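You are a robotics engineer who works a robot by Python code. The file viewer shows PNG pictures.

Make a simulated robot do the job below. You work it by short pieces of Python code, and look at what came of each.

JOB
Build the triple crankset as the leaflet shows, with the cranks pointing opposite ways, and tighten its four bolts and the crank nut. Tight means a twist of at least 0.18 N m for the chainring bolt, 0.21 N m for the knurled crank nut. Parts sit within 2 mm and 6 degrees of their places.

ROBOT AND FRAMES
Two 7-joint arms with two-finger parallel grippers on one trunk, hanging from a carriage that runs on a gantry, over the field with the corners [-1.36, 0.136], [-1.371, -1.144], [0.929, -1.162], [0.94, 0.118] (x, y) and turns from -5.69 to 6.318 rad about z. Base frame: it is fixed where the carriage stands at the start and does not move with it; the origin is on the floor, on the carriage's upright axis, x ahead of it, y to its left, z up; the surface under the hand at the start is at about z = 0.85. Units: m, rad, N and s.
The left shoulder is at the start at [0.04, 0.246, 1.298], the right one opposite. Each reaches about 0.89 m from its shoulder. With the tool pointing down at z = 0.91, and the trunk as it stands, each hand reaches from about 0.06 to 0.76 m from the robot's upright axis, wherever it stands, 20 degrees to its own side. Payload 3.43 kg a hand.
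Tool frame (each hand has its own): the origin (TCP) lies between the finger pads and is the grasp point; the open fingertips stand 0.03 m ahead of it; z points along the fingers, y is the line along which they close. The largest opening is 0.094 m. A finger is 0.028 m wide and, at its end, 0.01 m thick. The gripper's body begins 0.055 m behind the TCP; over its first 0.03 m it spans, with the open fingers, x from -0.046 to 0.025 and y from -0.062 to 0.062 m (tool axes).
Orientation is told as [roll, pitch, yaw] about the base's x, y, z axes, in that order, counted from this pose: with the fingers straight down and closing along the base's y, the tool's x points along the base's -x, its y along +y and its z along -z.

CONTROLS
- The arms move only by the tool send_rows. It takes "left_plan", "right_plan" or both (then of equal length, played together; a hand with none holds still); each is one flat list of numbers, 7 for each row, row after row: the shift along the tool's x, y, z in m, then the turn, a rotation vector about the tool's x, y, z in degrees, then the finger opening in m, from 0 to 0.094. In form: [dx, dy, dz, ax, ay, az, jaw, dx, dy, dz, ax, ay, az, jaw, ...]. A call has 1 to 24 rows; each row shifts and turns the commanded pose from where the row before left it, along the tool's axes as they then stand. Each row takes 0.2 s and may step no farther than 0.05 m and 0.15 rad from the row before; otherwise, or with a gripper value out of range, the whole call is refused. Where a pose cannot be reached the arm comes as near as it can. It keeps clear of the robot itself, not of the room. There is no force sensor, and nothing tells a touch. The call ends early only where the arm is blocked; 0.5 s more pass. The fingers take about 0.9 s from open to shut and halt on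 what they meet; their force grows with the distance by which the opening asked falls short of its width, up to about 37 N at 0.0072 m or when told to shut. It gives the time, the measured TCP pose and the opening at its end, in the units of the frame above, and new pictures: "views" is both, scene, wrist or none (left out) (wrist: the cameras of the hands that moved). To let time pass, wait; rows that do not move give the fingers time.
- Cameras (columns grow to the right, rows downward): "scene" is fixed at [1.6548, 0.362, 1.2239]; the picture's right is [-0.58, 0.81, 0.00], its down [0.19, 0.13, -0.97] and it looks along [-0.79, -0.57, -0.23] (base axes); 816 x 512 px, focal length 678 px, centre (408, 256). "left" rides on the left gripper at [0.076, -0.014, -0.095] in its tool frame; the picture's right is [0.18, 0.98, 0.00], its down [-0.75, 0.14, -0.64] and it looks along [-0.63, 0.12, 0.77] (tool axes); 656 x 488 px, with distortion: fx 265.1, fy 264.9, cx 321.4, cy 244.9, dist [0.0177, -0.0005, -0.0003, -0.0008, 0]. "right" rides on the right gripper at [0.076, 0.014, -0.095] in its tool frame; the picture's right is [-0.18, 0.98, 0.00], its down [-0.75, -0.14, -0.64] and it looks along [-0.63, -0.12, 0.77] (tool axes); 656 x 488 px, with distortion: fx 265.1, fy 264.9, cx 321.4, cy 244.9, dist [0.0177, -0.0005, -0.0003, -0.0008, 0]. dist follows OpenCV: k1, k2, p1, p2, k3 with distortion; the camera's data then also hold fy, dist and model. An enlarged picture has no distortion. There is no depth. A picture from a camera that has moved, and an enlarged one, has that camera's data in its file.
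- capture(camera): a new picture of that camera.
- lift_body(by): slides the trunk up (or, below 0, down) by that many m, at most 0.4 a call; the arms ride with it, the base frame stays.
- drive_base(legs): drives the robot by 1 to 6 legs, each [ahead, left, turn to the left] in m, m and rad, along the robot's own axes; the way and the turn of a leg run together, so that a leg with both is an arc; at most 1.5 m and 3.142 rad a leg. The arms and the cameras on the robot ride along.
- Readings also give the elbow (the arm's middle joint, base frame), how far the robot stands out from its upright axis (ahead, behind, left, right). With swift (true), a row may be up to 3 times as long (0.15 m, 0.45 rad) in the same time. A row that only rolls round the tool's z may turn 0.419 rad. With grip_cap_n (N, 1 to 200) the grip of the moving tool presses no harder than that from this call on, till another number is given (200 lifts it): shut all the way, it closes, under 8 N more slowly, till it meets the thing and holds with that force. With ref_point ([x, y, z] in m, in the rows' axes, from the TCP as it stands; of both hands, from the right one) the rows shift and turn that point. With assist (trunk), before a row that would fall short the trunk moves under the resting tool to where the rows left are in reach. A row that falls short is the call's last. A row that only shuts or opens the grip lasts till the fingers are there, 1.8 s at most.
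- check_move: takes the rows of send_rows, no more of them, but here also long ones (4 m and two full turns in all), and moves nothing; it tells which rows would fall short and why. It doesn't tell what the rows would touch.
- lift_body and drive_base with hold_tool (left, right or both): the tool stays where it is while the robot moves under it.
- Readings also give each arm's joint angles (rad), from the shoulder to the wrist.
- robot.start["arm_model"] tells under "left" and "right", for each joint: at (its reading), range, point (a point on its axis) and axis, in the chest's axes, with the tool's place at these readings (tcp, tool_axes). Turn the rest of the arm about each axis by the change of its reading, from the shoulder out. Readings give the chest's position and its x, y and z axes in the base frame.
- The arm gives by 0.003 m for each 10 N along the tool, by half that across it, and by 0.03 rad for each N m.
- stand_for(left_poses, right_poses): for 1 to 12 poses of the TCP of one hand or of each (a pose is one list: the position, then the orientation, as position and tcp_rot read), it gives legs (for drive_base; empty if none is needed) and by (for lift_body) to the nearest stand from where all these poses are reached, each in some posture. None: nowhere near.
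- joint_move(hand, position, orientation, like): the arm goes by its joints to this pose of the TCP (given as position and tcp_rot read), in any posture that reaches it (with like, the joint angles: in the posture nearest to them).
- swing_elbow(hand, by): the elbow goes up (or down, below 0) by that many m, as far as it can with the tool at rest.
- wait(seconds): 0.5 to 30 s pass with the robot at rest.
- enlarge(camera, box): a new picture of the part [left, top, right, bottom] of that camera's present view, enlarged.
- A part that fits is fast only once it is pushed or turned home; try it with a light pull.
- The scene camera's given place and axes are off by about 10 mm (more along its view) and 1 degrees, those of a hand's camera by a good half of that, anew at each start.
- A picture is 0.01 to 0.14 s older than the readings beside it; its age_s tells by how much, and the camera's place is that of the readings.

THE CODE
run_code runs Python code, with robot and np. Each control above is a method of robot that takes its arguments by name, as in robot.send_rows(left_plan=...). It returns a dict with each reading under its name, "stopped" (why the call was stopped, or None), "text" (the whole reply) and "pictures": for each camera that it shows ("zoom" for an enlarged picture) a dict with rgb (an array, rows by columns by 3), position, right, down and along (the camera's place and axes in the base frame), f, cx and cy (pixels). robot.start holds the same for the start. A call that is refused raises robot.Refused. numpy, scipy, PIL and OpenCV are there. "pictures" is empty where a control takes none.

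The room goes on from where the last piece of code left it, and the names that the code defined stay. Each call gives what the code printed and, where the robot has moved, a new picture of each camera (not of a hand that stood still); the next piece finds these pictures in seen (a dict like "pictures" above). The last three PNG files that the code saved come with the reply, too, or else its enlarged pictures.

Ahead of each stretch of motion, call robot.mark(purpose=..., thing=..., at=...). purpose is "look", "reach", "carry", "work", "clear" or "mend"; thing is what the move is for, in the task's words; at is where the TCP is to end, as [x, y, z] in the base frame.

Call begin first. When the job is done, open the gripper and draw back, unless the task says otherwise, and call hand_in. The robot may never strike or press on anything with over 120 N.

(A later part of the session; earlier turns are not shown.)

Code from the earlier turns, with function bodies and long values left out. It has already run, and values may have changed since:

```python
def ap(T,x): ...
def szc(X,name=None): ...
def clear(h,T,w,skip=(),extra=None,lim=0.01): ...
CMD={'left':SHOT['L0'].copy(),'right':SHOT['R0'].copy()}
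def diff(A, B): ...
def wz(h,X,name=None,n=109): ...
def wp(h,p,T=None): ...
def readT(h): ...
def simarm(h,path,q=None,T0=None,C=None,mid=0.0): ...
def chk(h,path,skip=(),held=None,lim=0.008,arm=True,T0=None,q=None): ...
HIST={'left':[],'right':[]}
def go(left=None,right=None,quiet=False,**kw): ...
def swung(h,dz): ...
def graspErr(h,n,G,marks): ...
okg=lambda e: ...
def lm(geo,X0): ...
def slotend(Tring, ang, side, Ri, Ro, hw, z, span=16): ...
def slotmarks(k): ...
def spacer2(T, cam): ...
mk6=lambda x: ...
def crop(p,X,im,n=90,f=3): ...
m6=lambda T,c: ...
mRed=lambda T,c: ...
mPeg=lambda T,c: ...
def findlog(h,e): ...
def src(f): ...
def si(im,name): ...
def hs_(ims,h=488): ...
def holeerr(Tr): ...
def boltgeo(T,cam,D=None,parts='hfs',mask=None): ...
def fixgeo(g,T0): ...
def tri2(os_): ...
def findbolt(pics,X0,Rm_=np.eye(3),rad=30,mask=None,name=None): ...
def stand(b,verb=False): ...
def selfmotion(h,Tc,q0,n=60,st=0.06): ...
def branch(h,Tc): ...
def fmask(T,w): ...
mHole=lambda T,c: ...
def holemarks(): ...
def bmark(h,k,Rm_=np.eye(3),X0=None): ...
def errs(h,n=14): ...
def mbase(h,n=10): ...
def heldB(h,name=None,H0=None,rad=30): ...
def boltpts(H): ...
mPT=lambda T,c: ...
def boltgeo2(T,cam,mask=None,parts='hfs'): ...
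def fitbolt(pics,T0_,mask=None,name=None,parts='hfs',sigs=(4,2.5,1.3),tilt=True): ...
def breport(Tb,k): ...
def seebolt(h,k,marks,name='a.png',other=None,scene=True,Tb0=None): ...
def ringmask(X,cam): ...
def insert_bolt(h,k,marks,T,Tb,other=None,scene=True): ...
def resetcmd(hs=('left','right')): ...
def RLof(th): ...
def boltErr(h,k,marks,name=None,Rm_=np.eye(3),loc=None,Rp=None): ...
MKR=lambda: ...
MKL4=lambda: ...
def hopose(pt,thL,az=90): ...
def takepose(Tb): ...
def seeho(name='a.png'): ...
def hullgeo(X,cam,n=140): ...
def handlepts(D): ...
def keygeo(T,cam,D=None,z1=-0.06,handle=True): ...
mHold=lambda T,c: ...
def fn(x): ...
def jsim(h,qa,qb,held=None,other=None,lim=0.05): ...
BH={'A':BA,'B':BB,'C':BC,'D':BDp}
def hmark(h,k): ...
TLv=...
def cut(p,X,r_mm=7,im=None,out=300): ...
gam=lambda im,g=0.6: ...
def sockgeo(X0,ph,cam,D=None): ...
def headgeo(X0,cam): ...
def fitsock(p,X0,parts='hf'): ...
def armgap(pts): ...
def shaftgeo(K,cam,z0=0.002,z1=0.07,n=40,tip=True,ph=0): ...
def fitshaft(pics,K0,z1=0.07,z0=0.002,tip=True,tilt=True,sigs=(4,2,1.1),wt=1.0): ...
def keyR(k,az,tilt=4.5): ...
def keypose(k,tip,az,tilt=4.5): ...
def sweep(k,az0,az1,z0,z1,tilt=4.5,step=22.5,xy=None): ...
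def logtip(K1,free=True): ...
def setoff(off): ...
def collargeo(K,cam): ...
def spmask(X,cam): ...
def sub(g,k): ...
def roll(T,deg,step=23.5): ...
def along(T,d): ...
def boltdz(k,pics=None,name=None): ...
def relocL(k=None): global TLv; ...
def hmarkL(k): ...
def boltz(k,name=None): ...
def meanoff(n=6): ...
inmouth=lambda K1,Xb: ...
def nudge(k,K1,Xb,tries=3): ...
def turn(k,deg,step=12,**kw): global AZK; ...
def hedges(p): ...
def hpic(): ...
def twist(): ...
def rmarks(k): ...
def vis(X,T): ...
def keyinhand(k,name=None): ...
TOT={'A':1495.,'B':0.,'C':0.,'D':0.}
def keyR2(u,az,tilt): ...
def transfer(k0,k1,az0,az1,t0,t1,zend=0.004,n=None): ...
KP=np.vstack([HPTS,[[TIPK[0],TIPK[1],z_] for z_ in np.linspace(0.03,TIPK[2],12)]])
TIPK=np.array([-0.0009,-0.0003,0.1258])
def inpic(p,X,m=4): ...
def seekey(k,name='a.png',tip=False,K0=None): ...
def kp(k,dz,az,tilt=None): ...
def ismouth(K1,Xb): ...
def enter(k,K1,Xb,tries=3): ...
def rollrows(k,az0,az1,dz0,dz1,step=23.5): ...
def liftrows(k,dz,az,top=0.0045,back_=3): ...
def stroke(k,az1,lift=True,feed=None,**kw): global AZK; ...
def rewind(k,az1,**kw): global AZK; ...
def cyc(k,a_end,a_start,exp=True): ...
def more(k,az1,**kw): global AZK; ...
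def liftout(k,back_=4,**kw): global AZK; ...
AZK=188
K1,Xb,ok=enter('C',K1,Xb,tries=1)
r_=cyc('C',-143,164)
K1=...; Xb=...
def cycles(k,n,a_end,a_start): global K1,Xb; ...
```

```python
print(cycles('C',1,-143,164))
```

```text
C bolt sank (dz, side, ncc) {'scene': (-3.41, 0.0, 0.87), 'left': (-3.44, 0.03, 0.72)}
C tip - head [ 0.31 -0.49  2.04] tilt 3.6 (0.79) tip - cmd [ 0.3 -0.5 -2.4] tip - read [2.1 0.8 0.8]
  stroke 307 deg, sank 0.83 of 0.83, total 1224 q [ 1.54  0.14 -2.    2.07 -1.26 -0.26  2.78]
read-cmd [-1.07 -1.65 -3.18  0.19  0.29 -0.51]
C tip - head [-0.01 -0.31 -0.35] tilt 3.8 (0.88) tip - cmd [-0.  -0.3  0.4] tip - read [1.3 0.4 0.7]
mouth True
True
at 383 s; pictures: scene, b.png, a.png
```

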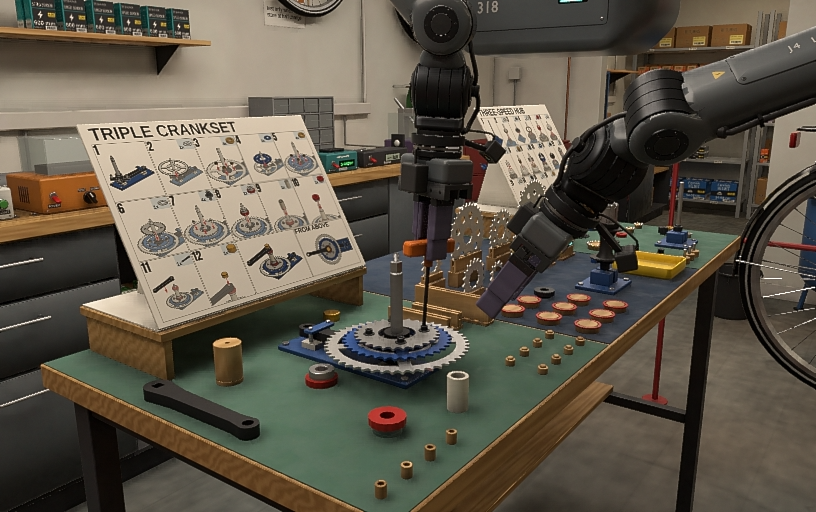

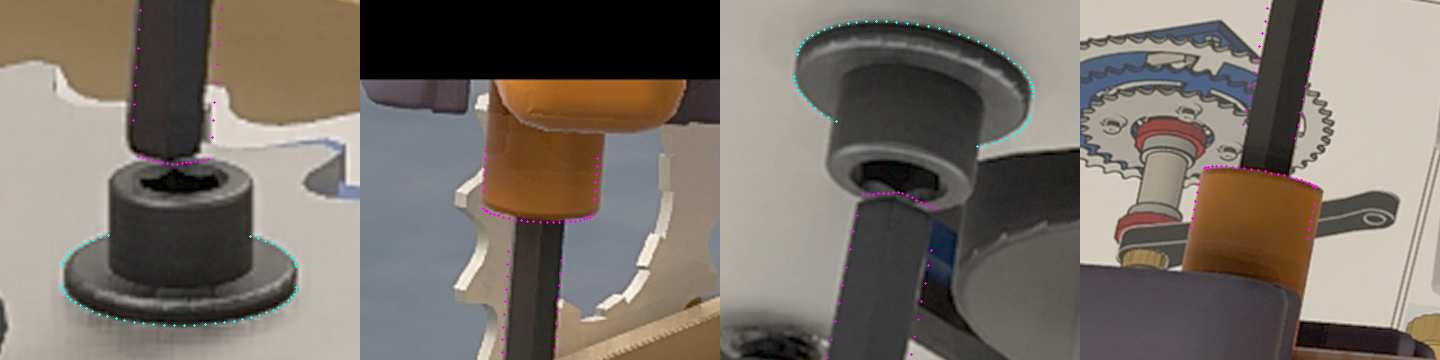

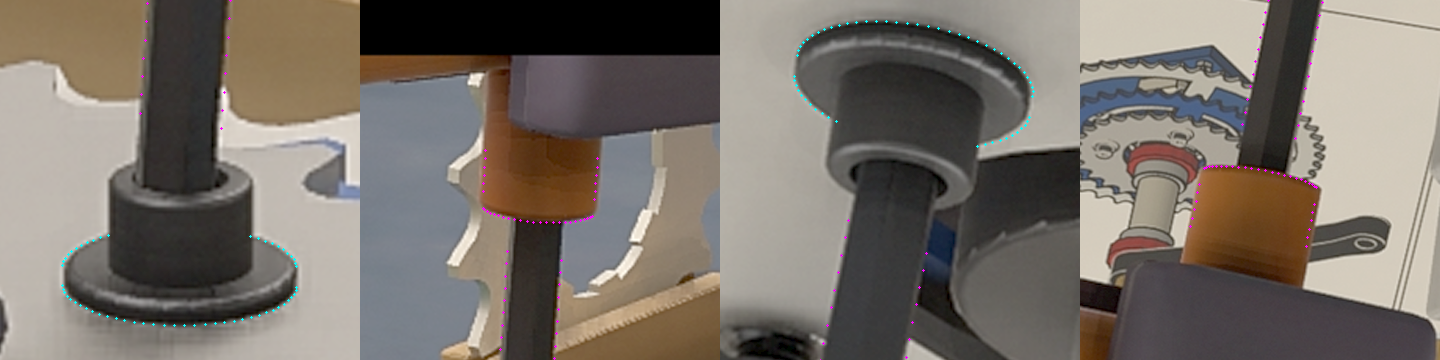

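```python
sk,K1,Xb=stroke('C',-83,lift=False,feed=0.0005);tw=twist()
if tw[1]<0.6:
    K1,Xb=more('C',-143,grip_cap_n=13)
```

```text
C bolt sank (dz, side, ncc) {'scene': (-3.9, -0.0, 0.82), 'left': (-4.12, 0.04, 0.7)}
C tip - head [-0.08 -0.05 -2.89] tilt 3.9 (0.85) tip - cmd [-0.1 -0.1  0.5] tip - read [ 0.1  0.3 -0.1]
  stroke 247 deg, sank 0.49 of 0.67, total 1464 q [ 1.57  0.13 -2.04  2.07 -1.22 -0.26  1.79]
handle shift in the pads px [-2.05 -0.53] | hand yaw lag -0.31 deg | width 0.0169
C bolt sank (dz, side, ncc) {'scene': (-3.98, -0.0, 0.82), 'left': (-4.03, 0.06, 0.71)}
C tip - head [-0.05 -0.01 -2.7 ] tilt 3.5 (0.88) tip - cmd [-0.1 -0.   0.8] tip - read [ 0.5  1.3 -0.5]
  more 60 deg, sank 0.08 of 0.17, total 1524 q [ 1.52  0.15 -2.    2.05 -1.27 -0.27  2.81]
handle shift in the pads px [-7.32 -3.11] | hand yaw lag -0.05 deg | width 0.0177
at 387 s; pictures: scene, right, b.png
```

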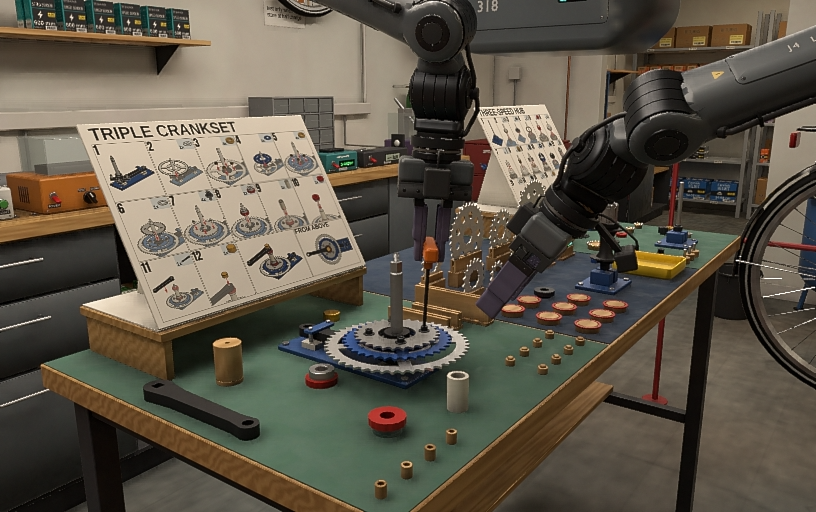

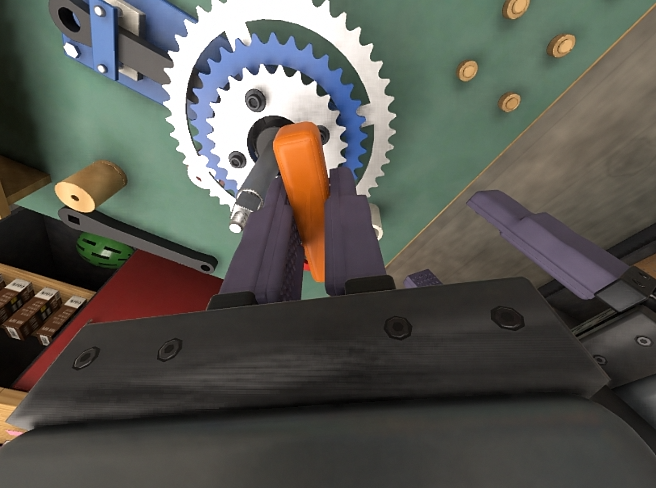

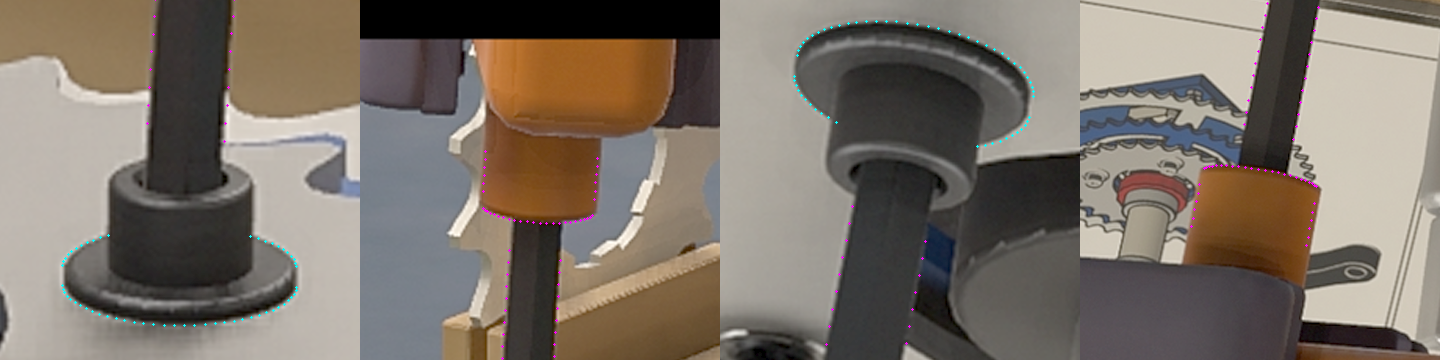

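```python
K1,Xb=more('C',-151,grip_cap_n=10)
```

```text
C bolt sank (dz, side, ncc) {'scene': (-4.0, 0.0, 0.82), 'left': (-4.04, 0.05, 0.69)}
C tip - head [-0.07 -0.24 -2.71] tilt 3.4 (0.86) tip - cmd [-0.1 -0.2  0.9] tip - read [ 0.   1.8 -0.3]
  more 8 deg, sank 0.02 of 0.02, total 1532 q [ 1.5   0.16 -1.98  2.05 -1.29 -0.28  2.95]
handle shift in the pads px [-10.72  -5.08] | hand yaw lag 0.02 deg | width 0.0177
at 388 s; pictures: scene, right, b.png
```

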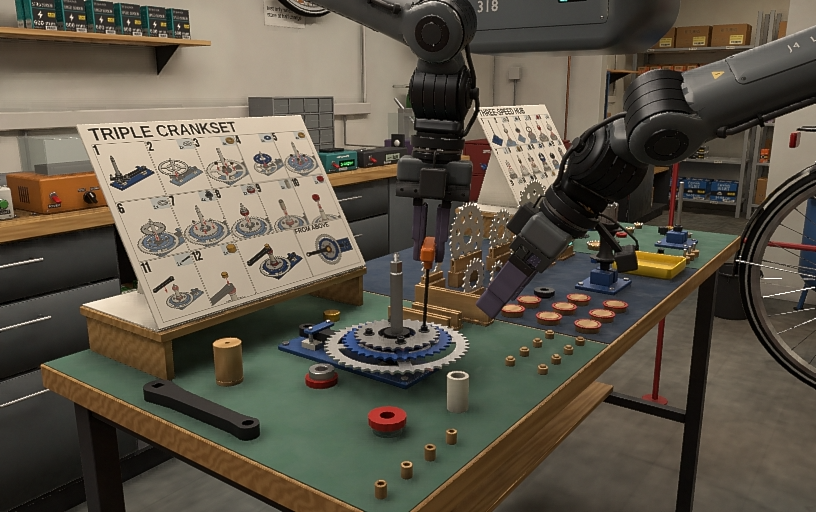

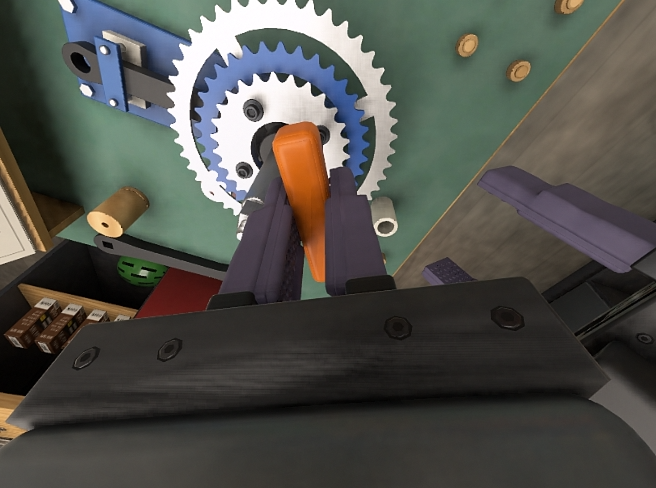

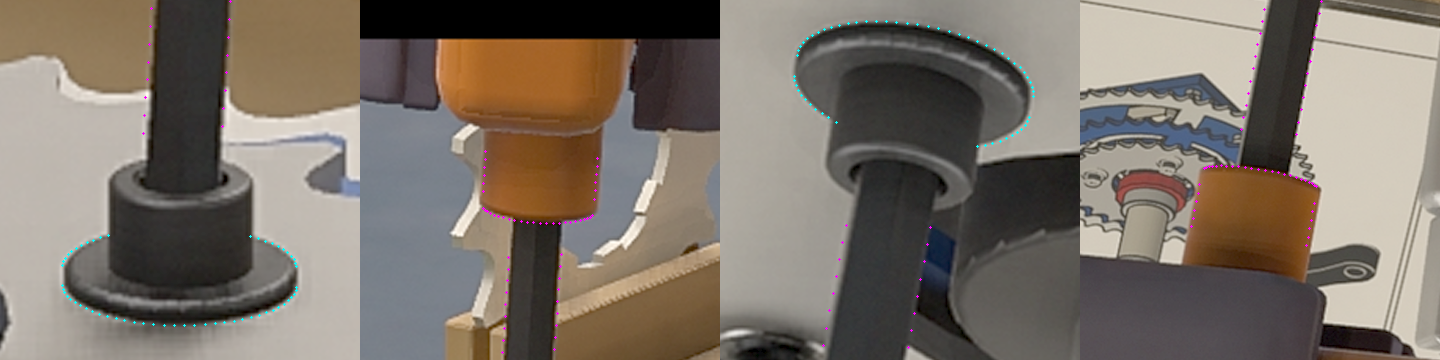

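```python
K1,Xb,free=liftout('C',back_=5,grip_cap_n=200);print(free);tw=twist()
T,K1_,Xb,Hk=keyinhand('C')
p_=wp('left',wz('left',BH['C']),TLv);print(fitsock(p_,BH['C'],'f') if False else '')
```

```text
C tip - head [-0.04 -2.3  -1.58] tilt 5.0 (0.70) tip - cmd [-0.  -2.3 -5.9] tip - read [ 0.8 -2.2  0.8]
read-cmd [-1.19 -1.58 -6.64  0.69 -0.17 -0.43]
False
handle shift in the pads px [-3.96 -0.8 ] | hand yaw lag -0.43 deg | width 0.0171
res [0.02 0.03] true-cmd [ 0.32 -2.65 -7.47  0.76 -0.19 -0.5 ] true-read [ 1.51 -1.07 -0.83]
C tip - head [-0.06 -2.29 -1.59] tilt 5.0 (0.70) tip - cmd [-0.1 -2.3 -5.9] tip - read [ 0.8 -2.2  0.8]
tip in tool [  0.37  -1.02 124.2 ] axis [-1.38  1.3 ]
at 389 s; pictures: scene, right, b.png
```

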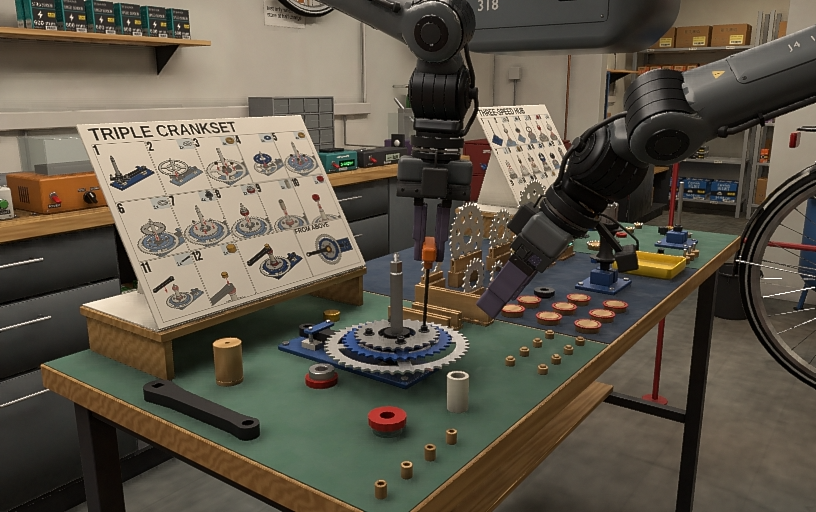

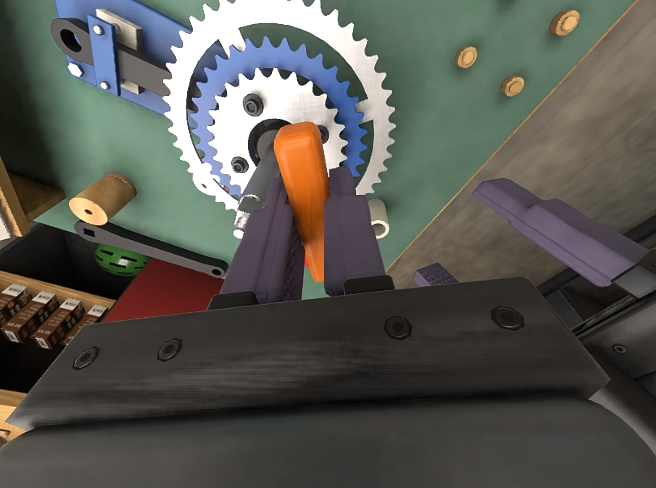

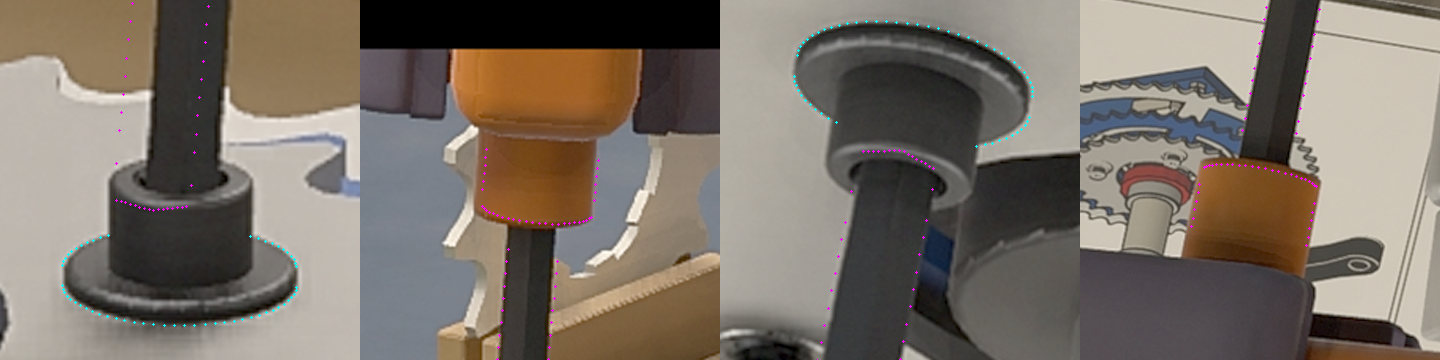

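```python
k='C';print(AZK)
pr=[(kp(k,-0.0025,AZK,2.5),0.0),(kp(k,-0.0028,AZK+1,0.8),0.0),(kp(k,-0.001,AZK+1,0.6),0.0),(kp(k,0.0015,AZK+1,0.6),0.0),(kp(k,0.0035,AZK+1,0.8),0.0)]
chk('right',pr,held=KP,skip=('boltC',))
robot.mark(purpose='mend',thing='hex key stuck in bolt C',at=list(map(float,pr[-1][0][:3,3])))
go(right=pr,quiet=True);AZK+=1
relocL(k);K1,Xb=seekey(k,'b.png',tip=True);d_=diff(CMD['right'],readT('right'));print('read-cmd',d_.round(2))
```

```text
-146
right 5 rows; near: [(3.8, 1, 'held', 'smallon'), (5.0, 1, 'held', 'postC')] | arm gap 0.152 thread, ik err 0.0000, margin 0.17 [ 1.54  0.21 -2.    2.06 -1.21 -0.24  2.78]
C tip - head [-0.83 -0.04  4.1 ] tilt 0.2 (0.86) tip - cmd [-0.8 -0.   0.6] tip - read [ 0.5  0.6 -0.6]
read-cmd [-1.02 -1.14  1.17  0.23  0.16 -0.64]
at 391 s; pictures: scene, right, b.png
```

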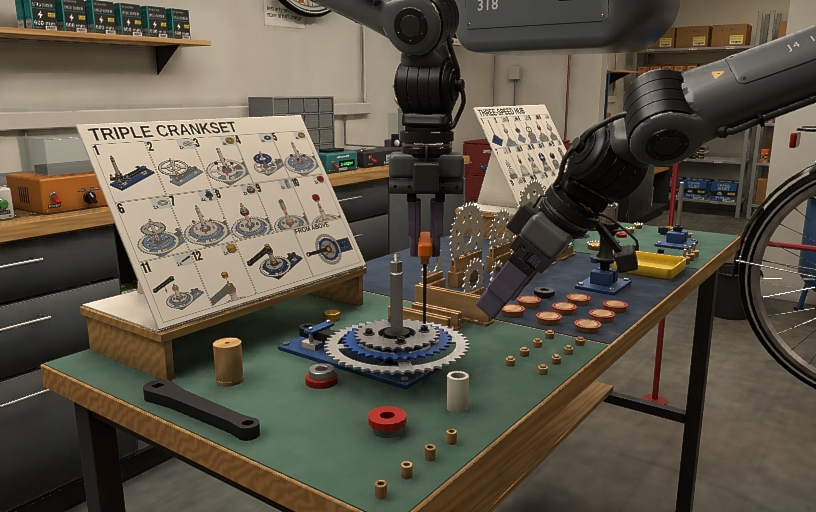

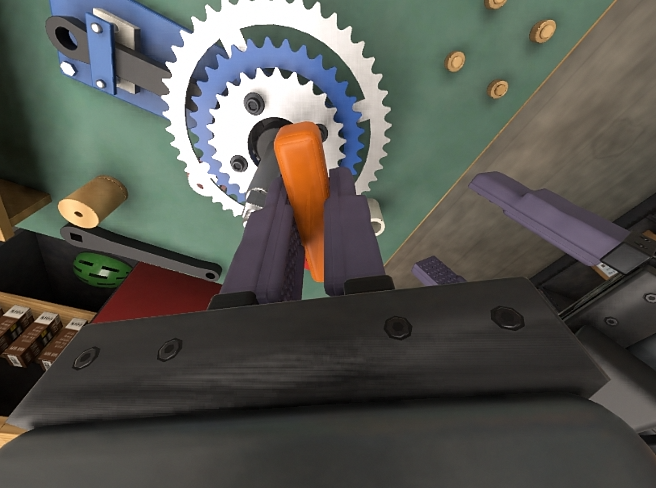

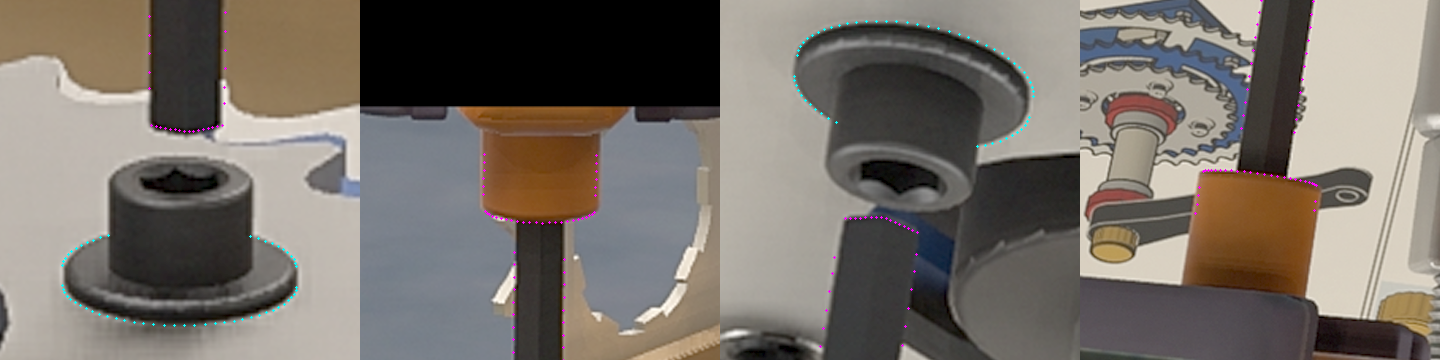

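```python
logtip(K1,True)
T,K1,Xb,Hk=keyinhand('C')
for az_ in (-76,-84,-95,-110,-130,-145):
    print(az_,[(t_,[(round(float(c_[0]),1),c_[1],c_[2]) for c_ in clear('right',kp('C',-0.003,az_,t_),0.018,('boltC','smallon','postC'),KP,0.015)[:1]]) for t_ in (0.8,1.5,2.5)])
import inspect
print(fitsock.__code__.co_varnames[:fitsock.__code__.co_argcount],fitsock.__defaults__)
print(fitsock(wp('left',wz('left',BH['C']),TLv),BH['C']))
```

```text
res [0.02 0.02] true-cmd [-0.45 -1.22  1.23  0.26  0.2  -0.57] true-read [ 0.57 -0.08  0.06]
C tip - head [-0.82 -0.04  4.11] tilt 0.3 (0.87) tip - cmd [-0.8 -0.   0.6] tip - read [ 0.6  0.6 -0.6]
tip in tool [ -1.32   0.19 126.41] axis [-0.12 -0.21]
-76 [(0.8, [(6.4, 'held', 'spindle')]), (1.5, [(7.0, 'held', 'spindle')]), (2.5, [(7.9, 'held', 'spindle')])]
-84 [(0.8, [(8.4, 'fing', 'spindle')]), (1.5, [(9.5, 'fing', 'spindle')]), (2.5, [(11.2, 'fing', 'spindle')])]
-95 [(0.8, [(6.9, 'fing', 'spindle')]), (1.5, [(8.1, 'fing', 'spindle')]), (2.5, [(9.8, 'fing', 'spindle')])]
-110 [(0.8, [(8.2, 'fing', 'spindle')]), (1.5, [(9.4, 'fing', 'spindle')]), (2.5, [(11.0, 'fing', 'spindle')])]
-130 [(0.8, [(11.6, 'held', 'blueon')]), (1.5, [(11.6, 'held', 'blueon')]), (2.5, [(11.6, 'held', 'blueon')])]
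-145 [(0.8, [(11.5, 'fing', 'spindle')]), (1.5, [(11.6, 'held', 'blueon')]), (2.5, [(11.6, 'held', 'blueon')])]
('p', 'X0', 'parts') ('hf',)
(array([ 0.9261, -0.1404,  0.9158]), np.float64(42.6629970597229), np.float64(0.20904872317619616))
at 391 s; pictures: b.png
```

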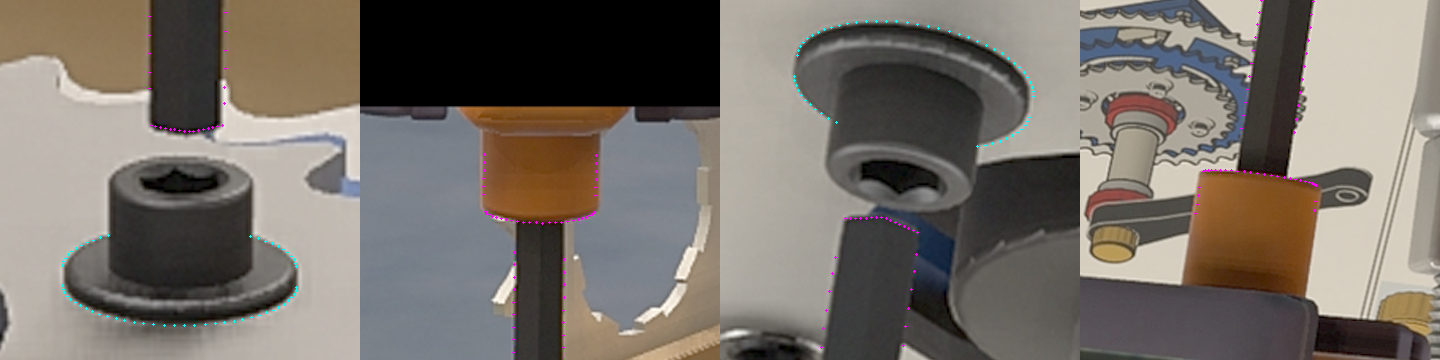

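```python
TILT=1.2
robot.mark(purpose='work',thing='chainring bolt C, with the hex key',at=list(map(float,kp('C',-0.003,-80)[:3,3])))
K1,Xb=rewind('C',-80);print(ismouth(K1,Xb))
```

```text
C tip - head [-0.42 -0.25 -0.4 ] tilt 1.0 (0.86) tip - cmd [-0.4 -0.3  0.4] tip - read [-0.3  0.   0.1]
True
at 392 s; pictures: scene, right, a.png
```

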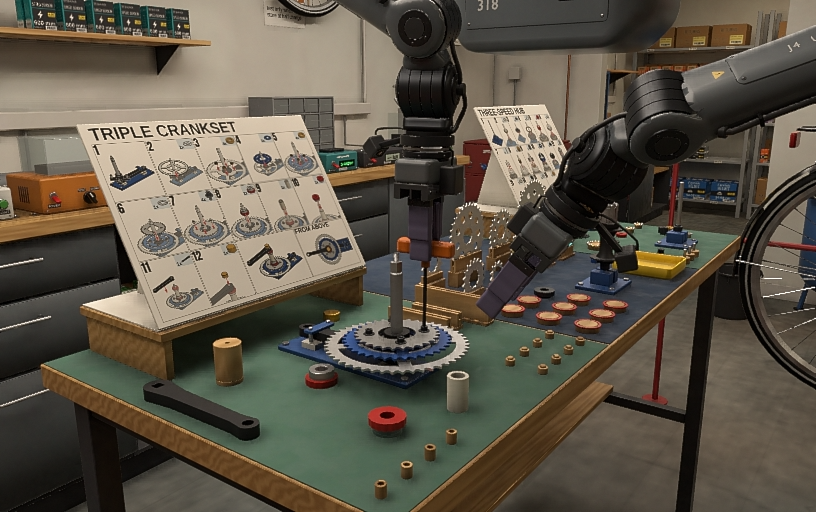

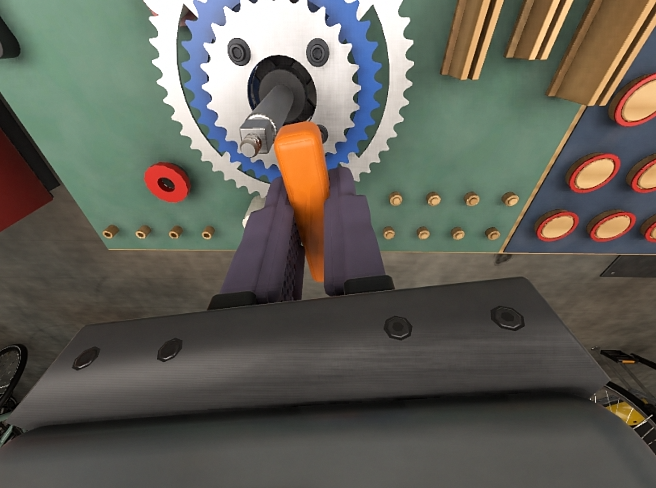

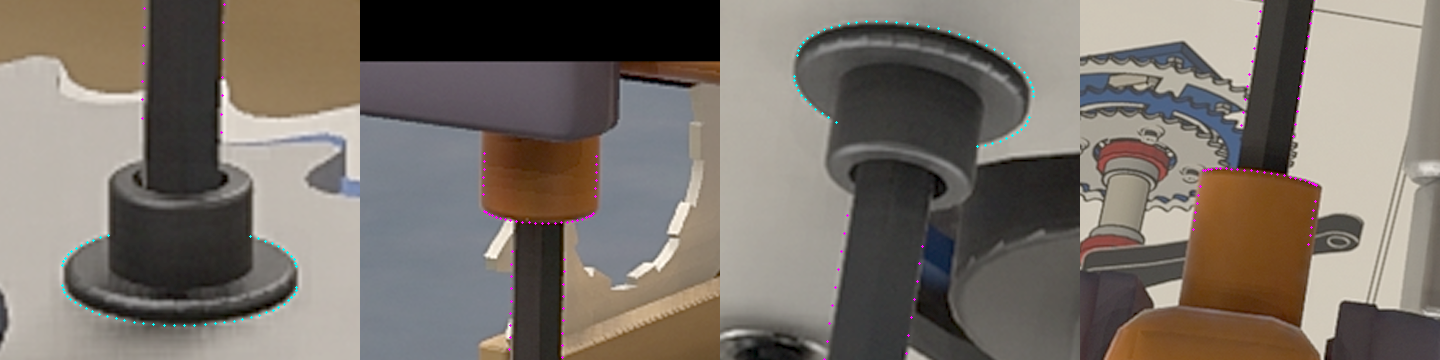

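```python
sk,K1,Xb=stroke('C',-143,lift=False,feed=0.0001);tw=twist()
```

```text
C bolt sank (dz, side, ncc) {'scene': (-4.04, 0.01, 0.82), 'left': (-4.17, 0.02, 0.71)}
C tip - head [-0.18 -0.07 -3.01] tilt 0.6 (0.86) tip - cmd [-0.2 -0.1  0.5] tip - read [ 0.   0.  -0.3]
  stroke 63 deg, sank 0.04 of 0.16, total 1588 q [ 1.53  0.2  -2.02  2.06 -1.19 -0.25  2.74]
handle shift in the pads px [-7.28 -3.37] | hand yaw lag 0.41 deg | width 0.0168
at 393 s; pictures: scene, right, b.png
```

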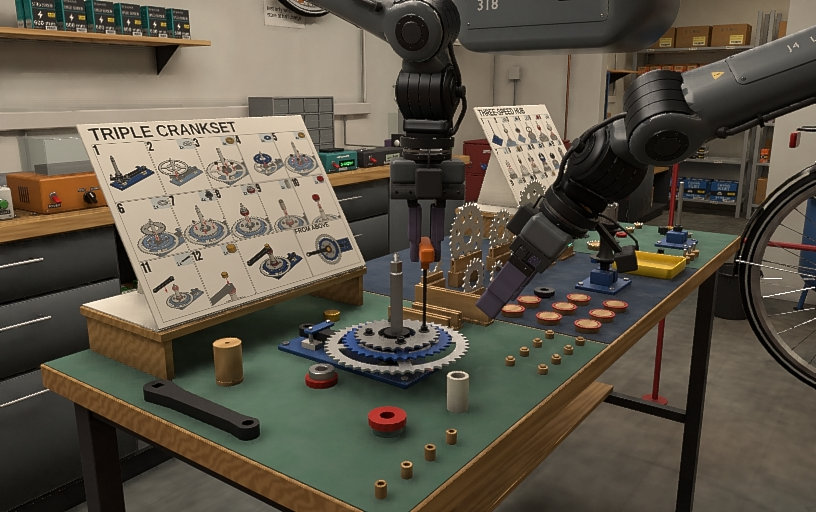

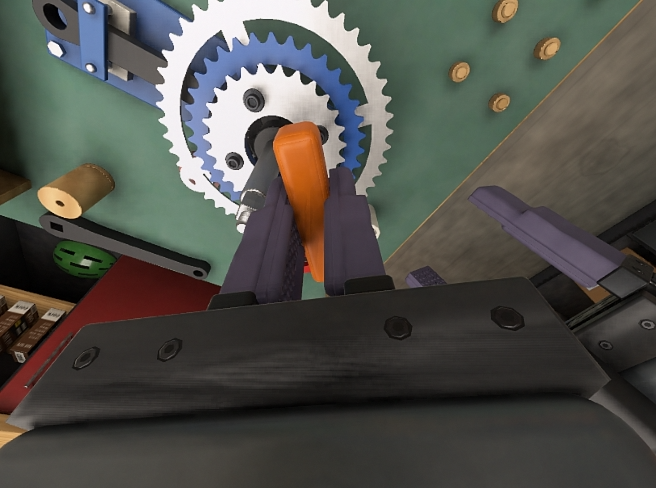

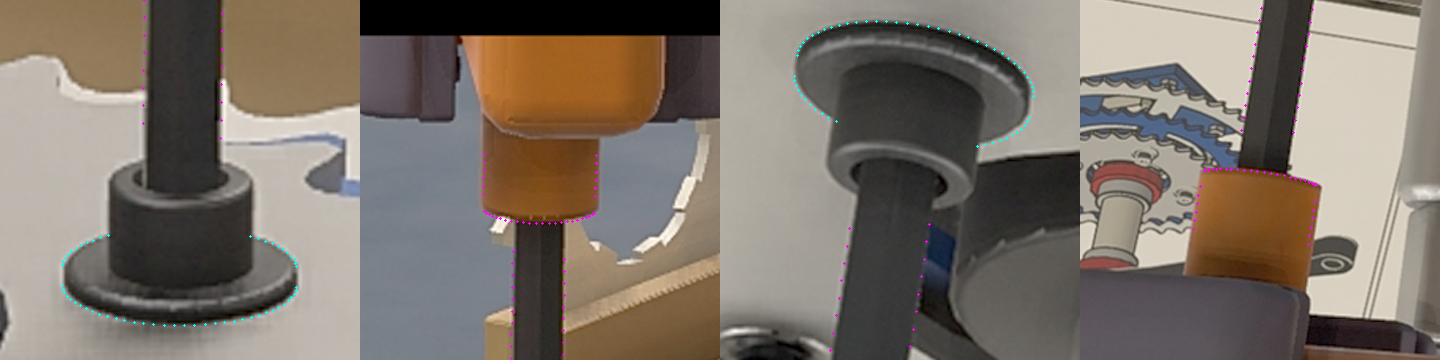

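```python
def liftup(k,back_=6,tl=0.8,**kw):
    global AZK
    dz0=ap(CMD['right'],TIPK)[2]-BH[k][2];az_=AZK+back_
    go(right=[(kp(k,dz0,AZK+back_*0.6,(TILT+tl)/2),0.0),(kp(k,dz0+0.001,az_,tl),0.0),(kp(k,0.0005,az_,tl),0.0),(kp(k,0.004,az_,tl),0.0)],quiet=True,swift=True,**kw);AZK=az_
    relocL(k);K1,Xb=seekey(k,'b.png',tip=True);d_=diff(CMD['right'],readT('right'));print('read-cmd',d_.round(2));free=K1[2,3]-Xb[2]>0.0012 and d_[2]>-3.5
    if free:logtip(K1,True)
    return K1,Xb,free
robot.mark(purpose='clear',thing='hex key out of bolt C',at=list(map(float,kp('C',0.004,AZK)[:3,3])))
K1,Xb,free=liftup('C');print(free);tw=twist()
TILT=4.3
for a1 in (164,):
    pp=transfer('C','D',AZK,a1,0.8,TILT);chk('right',pp,held=KP)
    pp+=[(kp('D',-0.003,a1),0)]+rollrows('D',a1,-196,-0.003,-0.004,step=20)
    o=simarm('right',pp);print(a1,[ (round(float(x_[0][6]),2),round(float(x_[2]),2),round(float(armgap(x_[3])[0]),3)) for x_ in o[-20:]])
for az_ in (-100,-110,-120,-150,-160,-170,-180):
    print(az_,[(t_,[(round(float(c_[0]),1),c_[1],c_[2]) for c_ in clear('right',kp('D',-0.003,az_,t_),0.018,('boltD','smallon','postD'),KP,0.015)[:1]]) for t_ in (0.8,1.5,2.5)])
p_=wp('left',wz('left',BH['D']),TLv);print(fitsock(p_,BH['D']))
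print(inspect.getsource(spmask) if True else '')
```

```text
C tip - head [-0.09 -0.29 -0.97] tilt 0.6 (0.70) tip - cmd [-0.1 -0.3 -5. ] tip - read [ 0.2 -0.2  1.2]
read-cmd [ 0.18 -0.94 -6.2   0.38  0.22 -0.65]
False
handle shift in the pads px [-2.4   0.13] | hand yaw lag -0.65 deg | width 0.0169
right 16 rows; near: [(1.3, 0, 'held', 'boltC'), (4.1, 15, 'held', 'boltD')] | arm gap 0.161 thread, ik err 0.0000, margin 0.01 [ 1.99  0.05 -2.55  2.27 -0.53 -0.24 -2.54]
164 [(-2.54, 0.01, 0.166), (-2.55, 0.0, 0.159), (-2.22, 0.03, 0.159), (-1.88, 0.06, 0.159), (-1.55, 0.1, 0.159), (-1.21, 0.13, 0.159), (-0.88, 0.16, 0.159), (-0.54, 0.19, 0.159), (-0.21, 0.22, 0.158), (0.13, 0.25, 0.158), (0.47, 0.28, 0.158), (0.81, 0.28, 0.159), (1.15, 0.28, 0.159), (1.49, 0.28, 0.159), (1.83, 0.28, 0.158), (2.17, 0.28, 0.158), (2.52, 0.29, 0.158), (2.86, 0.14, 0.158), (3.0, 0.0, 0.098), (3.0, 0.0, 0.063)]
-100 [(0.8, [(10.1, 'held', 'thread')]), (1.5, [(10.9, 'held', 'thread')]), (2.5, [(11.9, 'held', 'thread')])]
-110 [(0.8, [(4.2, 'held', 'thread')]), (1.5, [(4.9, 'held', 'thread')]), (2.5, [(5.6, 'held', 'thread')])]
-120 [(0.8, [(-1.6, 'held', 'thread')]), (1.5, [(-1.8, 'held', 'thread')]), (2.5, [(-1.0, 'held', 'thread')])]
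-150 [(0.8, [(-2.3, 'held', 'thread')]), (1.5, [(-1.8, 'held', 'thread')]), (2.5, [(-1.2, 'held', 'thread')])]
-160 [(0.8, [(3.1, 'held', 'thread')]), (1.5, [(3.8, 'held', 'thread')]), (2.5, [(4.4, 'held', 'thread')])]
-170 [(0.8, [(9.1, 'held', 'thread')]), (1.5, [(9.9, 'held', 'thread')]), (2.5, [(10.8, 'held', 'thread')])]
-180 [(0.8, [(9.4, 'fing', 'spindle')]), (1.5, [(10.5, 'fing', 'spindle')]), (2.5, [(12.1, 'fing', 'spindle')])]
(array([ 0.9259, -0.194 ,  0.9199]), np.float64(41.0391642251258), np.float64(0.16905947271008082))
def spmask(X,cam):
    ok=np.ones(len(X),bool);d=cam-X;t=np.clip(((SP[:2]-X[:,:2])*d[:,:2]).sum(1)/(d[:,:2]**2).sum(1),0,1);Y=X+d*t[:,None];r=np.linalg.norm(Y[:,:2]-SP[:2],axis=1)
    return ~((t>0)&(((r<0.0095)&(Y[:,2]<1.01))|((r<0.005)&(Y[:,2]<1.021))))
at 395 s; pictures: scene, right, b.png
```

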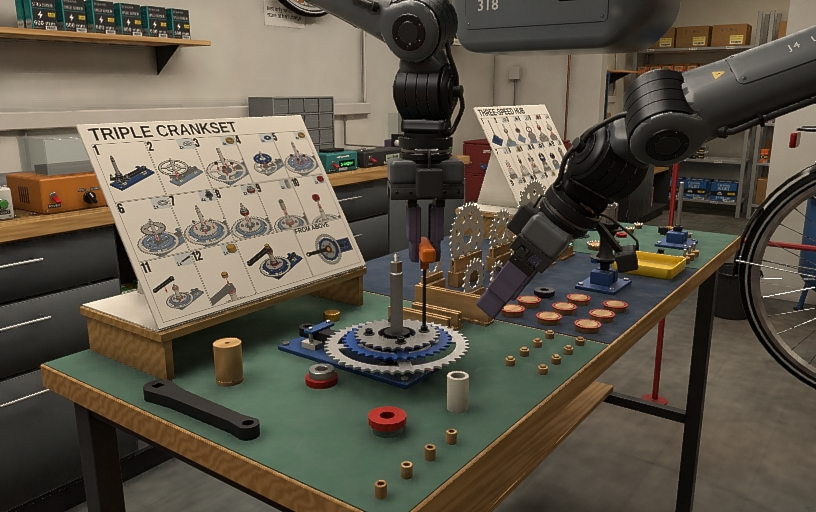

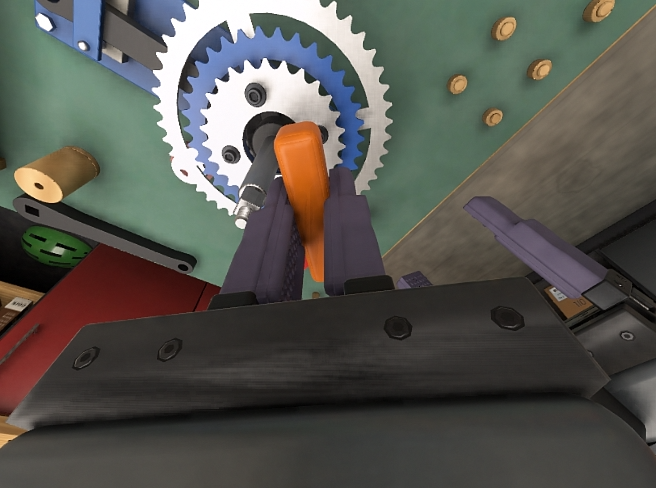

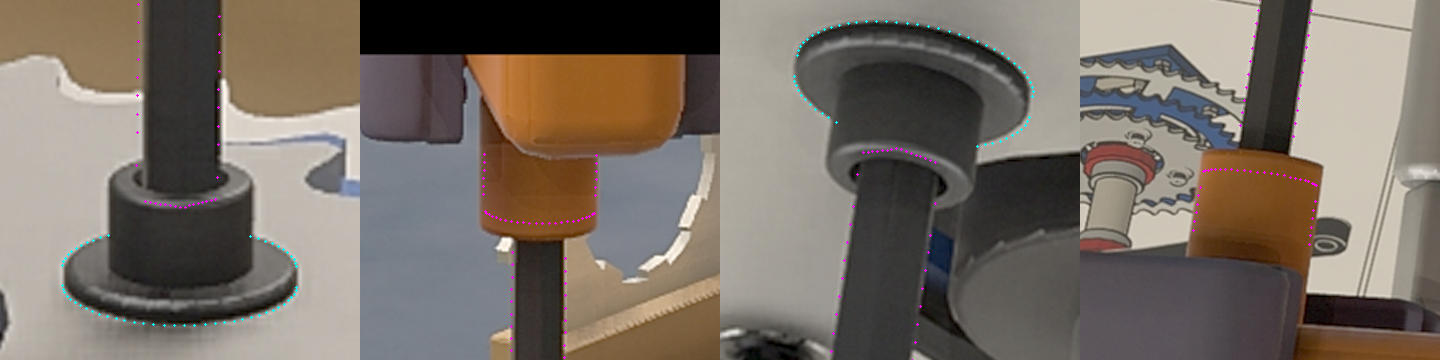

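```python
k='C';print(AZK)
pr=[(kp(k,-0.0025,AZK,0.8),0.0),(kp(k,-0.0032,AZK+1,0.8),0.0),(kp(k,-0.001,AZK+1,0.6),0.0),(kp(k,0.0015,AZK+1,0.6),0.0),(kp(k,0.0035,AZK+1,0.8),0.0)]
robot.mark(purpose='mend',thing='hex key stuck in bolt C',at=list(map(float,pr[-1][0][:3,3])))
go(right=pr,quiet=True);AZK+=1
relocL(k);K1,Xb=seekey(k,'b.png',tip=True);d_=diff(CMD['right'],readT('right'));print('read-cmd',d_.round(2))
```

```text
-137
C tip - head [-0.08 -0.35 -1.  ] tilt 0.4 (0.70) tip - cmd [-0.1 -0.3 -4.5] tip - read [0.6 0.2 1.4]
read-cmd [-0.36 -1.64 -5.89  0.5   0.13 -0.56]
at 396 s; pictures: scene, b.png
```

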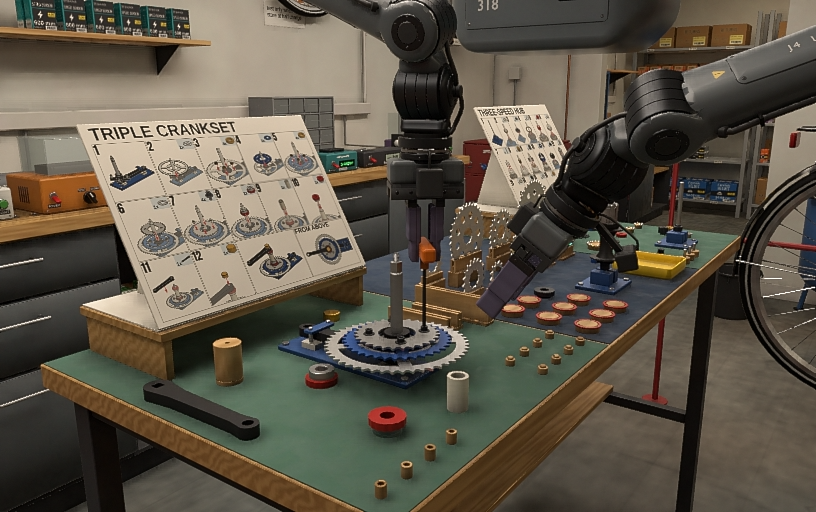

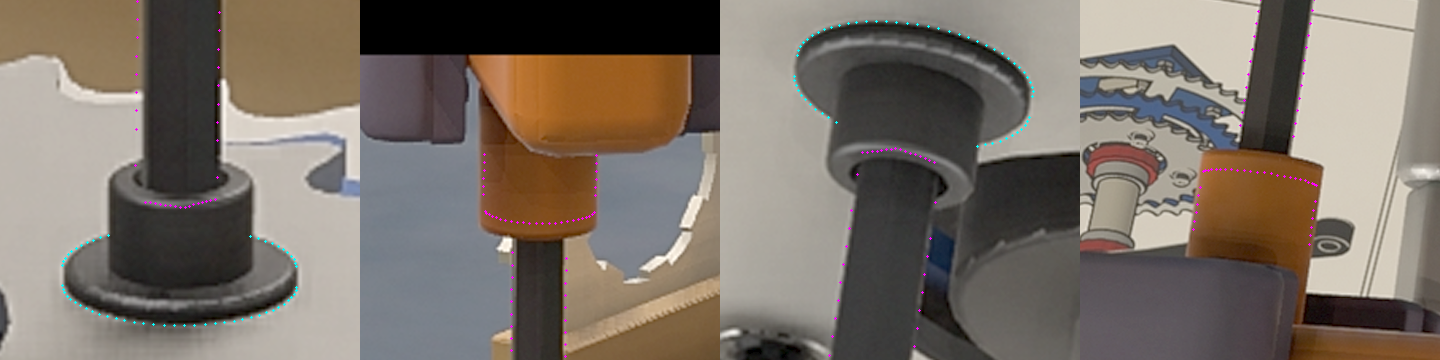

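```python
p1=szc(BH['C']);p2=wp('left',wz('left',BH['C']),TLv)
ims=[gam(cut(p_,BH['C'],7,out=800)[0],0.5) for p_ in (p1,p2)]
si(np.hstack(ims),'a.png')
print([(np.round(diff(h_[0],h_[1]),2)) if False else '' for h_ in HIST['right'][-1:]] if isinstance(HIST,dict) else len(HIST))
```

```text
['']
at 396 s; pictures: a.png
```

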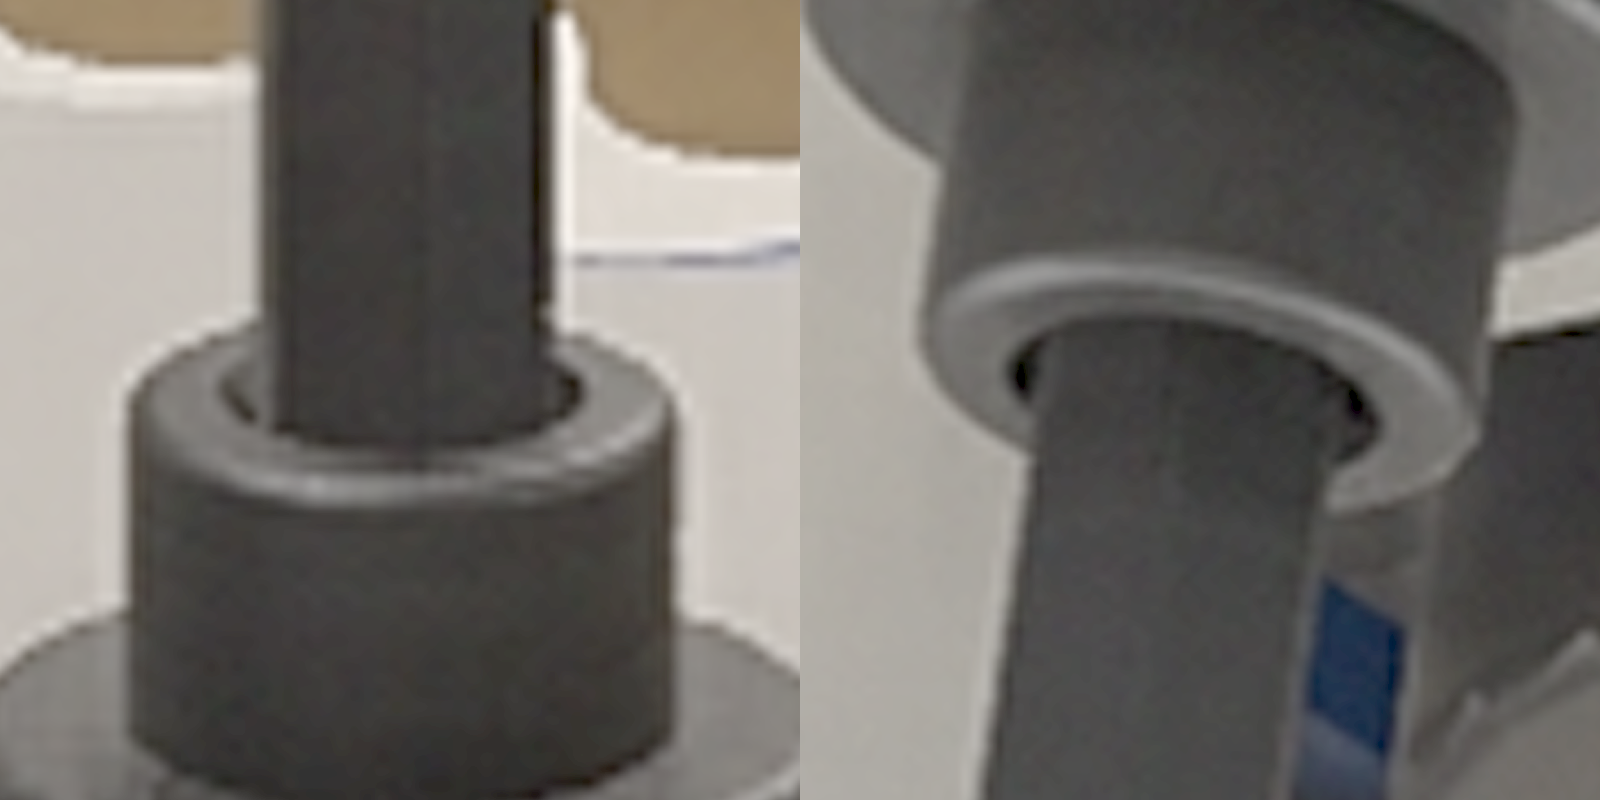

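```python
k='C';print(AZK)
pr=[(kp(k,-0.002,AZK+2,0.8),0.0),(kp(k,-0.002,AZK+6,0.8),0.0),(kp(k,-0.0005,AZK+6,0.8),0.0),(kp(k,0.0015,AZK+6,0.8),0.0),(kp(k,0.0035,AZK+6,0.8),0.0)]
go(right=pr,quiet=True);AZK+=6
relocL(k);K1,Xb=seekey(k,'b.png',tip=True);d_=diff(CMD['right'],readT('right'));print('read-cmd',d_.round(2))
for j in 'ABCD':
    print(j,fitsock(wp('left',wz('left',BH[j]),TLv),BH[j]),fitsock(szc(BH[j]),BH[j]) if j!='D' else '')
```

```text
-136
C tip - head [-0.25 -0.13 -1.34] tilt 0.9 (0.72) tip - cmd [-0.3 -0.1 -4.8] tip - read [ 0.3 -0.3  1.8]
read-cmd [-1.   -0.22 -6.61  0.2  -0.21 -0.81]
A (array([ 0.9795, -0.1945,  0.916 ]), np.float64(39.229367141121735), np.float64(0.17064846278446388)) (array([ 0.9795, -0.1945,  0.916 ]), np.float64(35.11712845112886), np.float64(0.18854594854819762))
B (array([ 0.9798, -0.1408,  0.9157]), np.float64(41.374684304786776), np.float64(0.1844615002938056)) (array([ 0.9799, -0.1408,  0.9157]), np.float64(39.0080941633784), np.float64(0.15818282263620298))
C (array([ 0.9262, -0.1404,  0.9158]), np.float64(33.50470527138805), np.float64(0.09703482229328417)) (array([ 0.9262, -0.1403,  0.9159]), np.float64(13.381394159938578), np.float64(0.1347821428454867))
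D (array([ 0.9253, -0.1945,  0.9209]), np.float64(45.82812149423279), np.float64(0.12000914081071168))
at 397 s; pictures: scene, right, b.png
```

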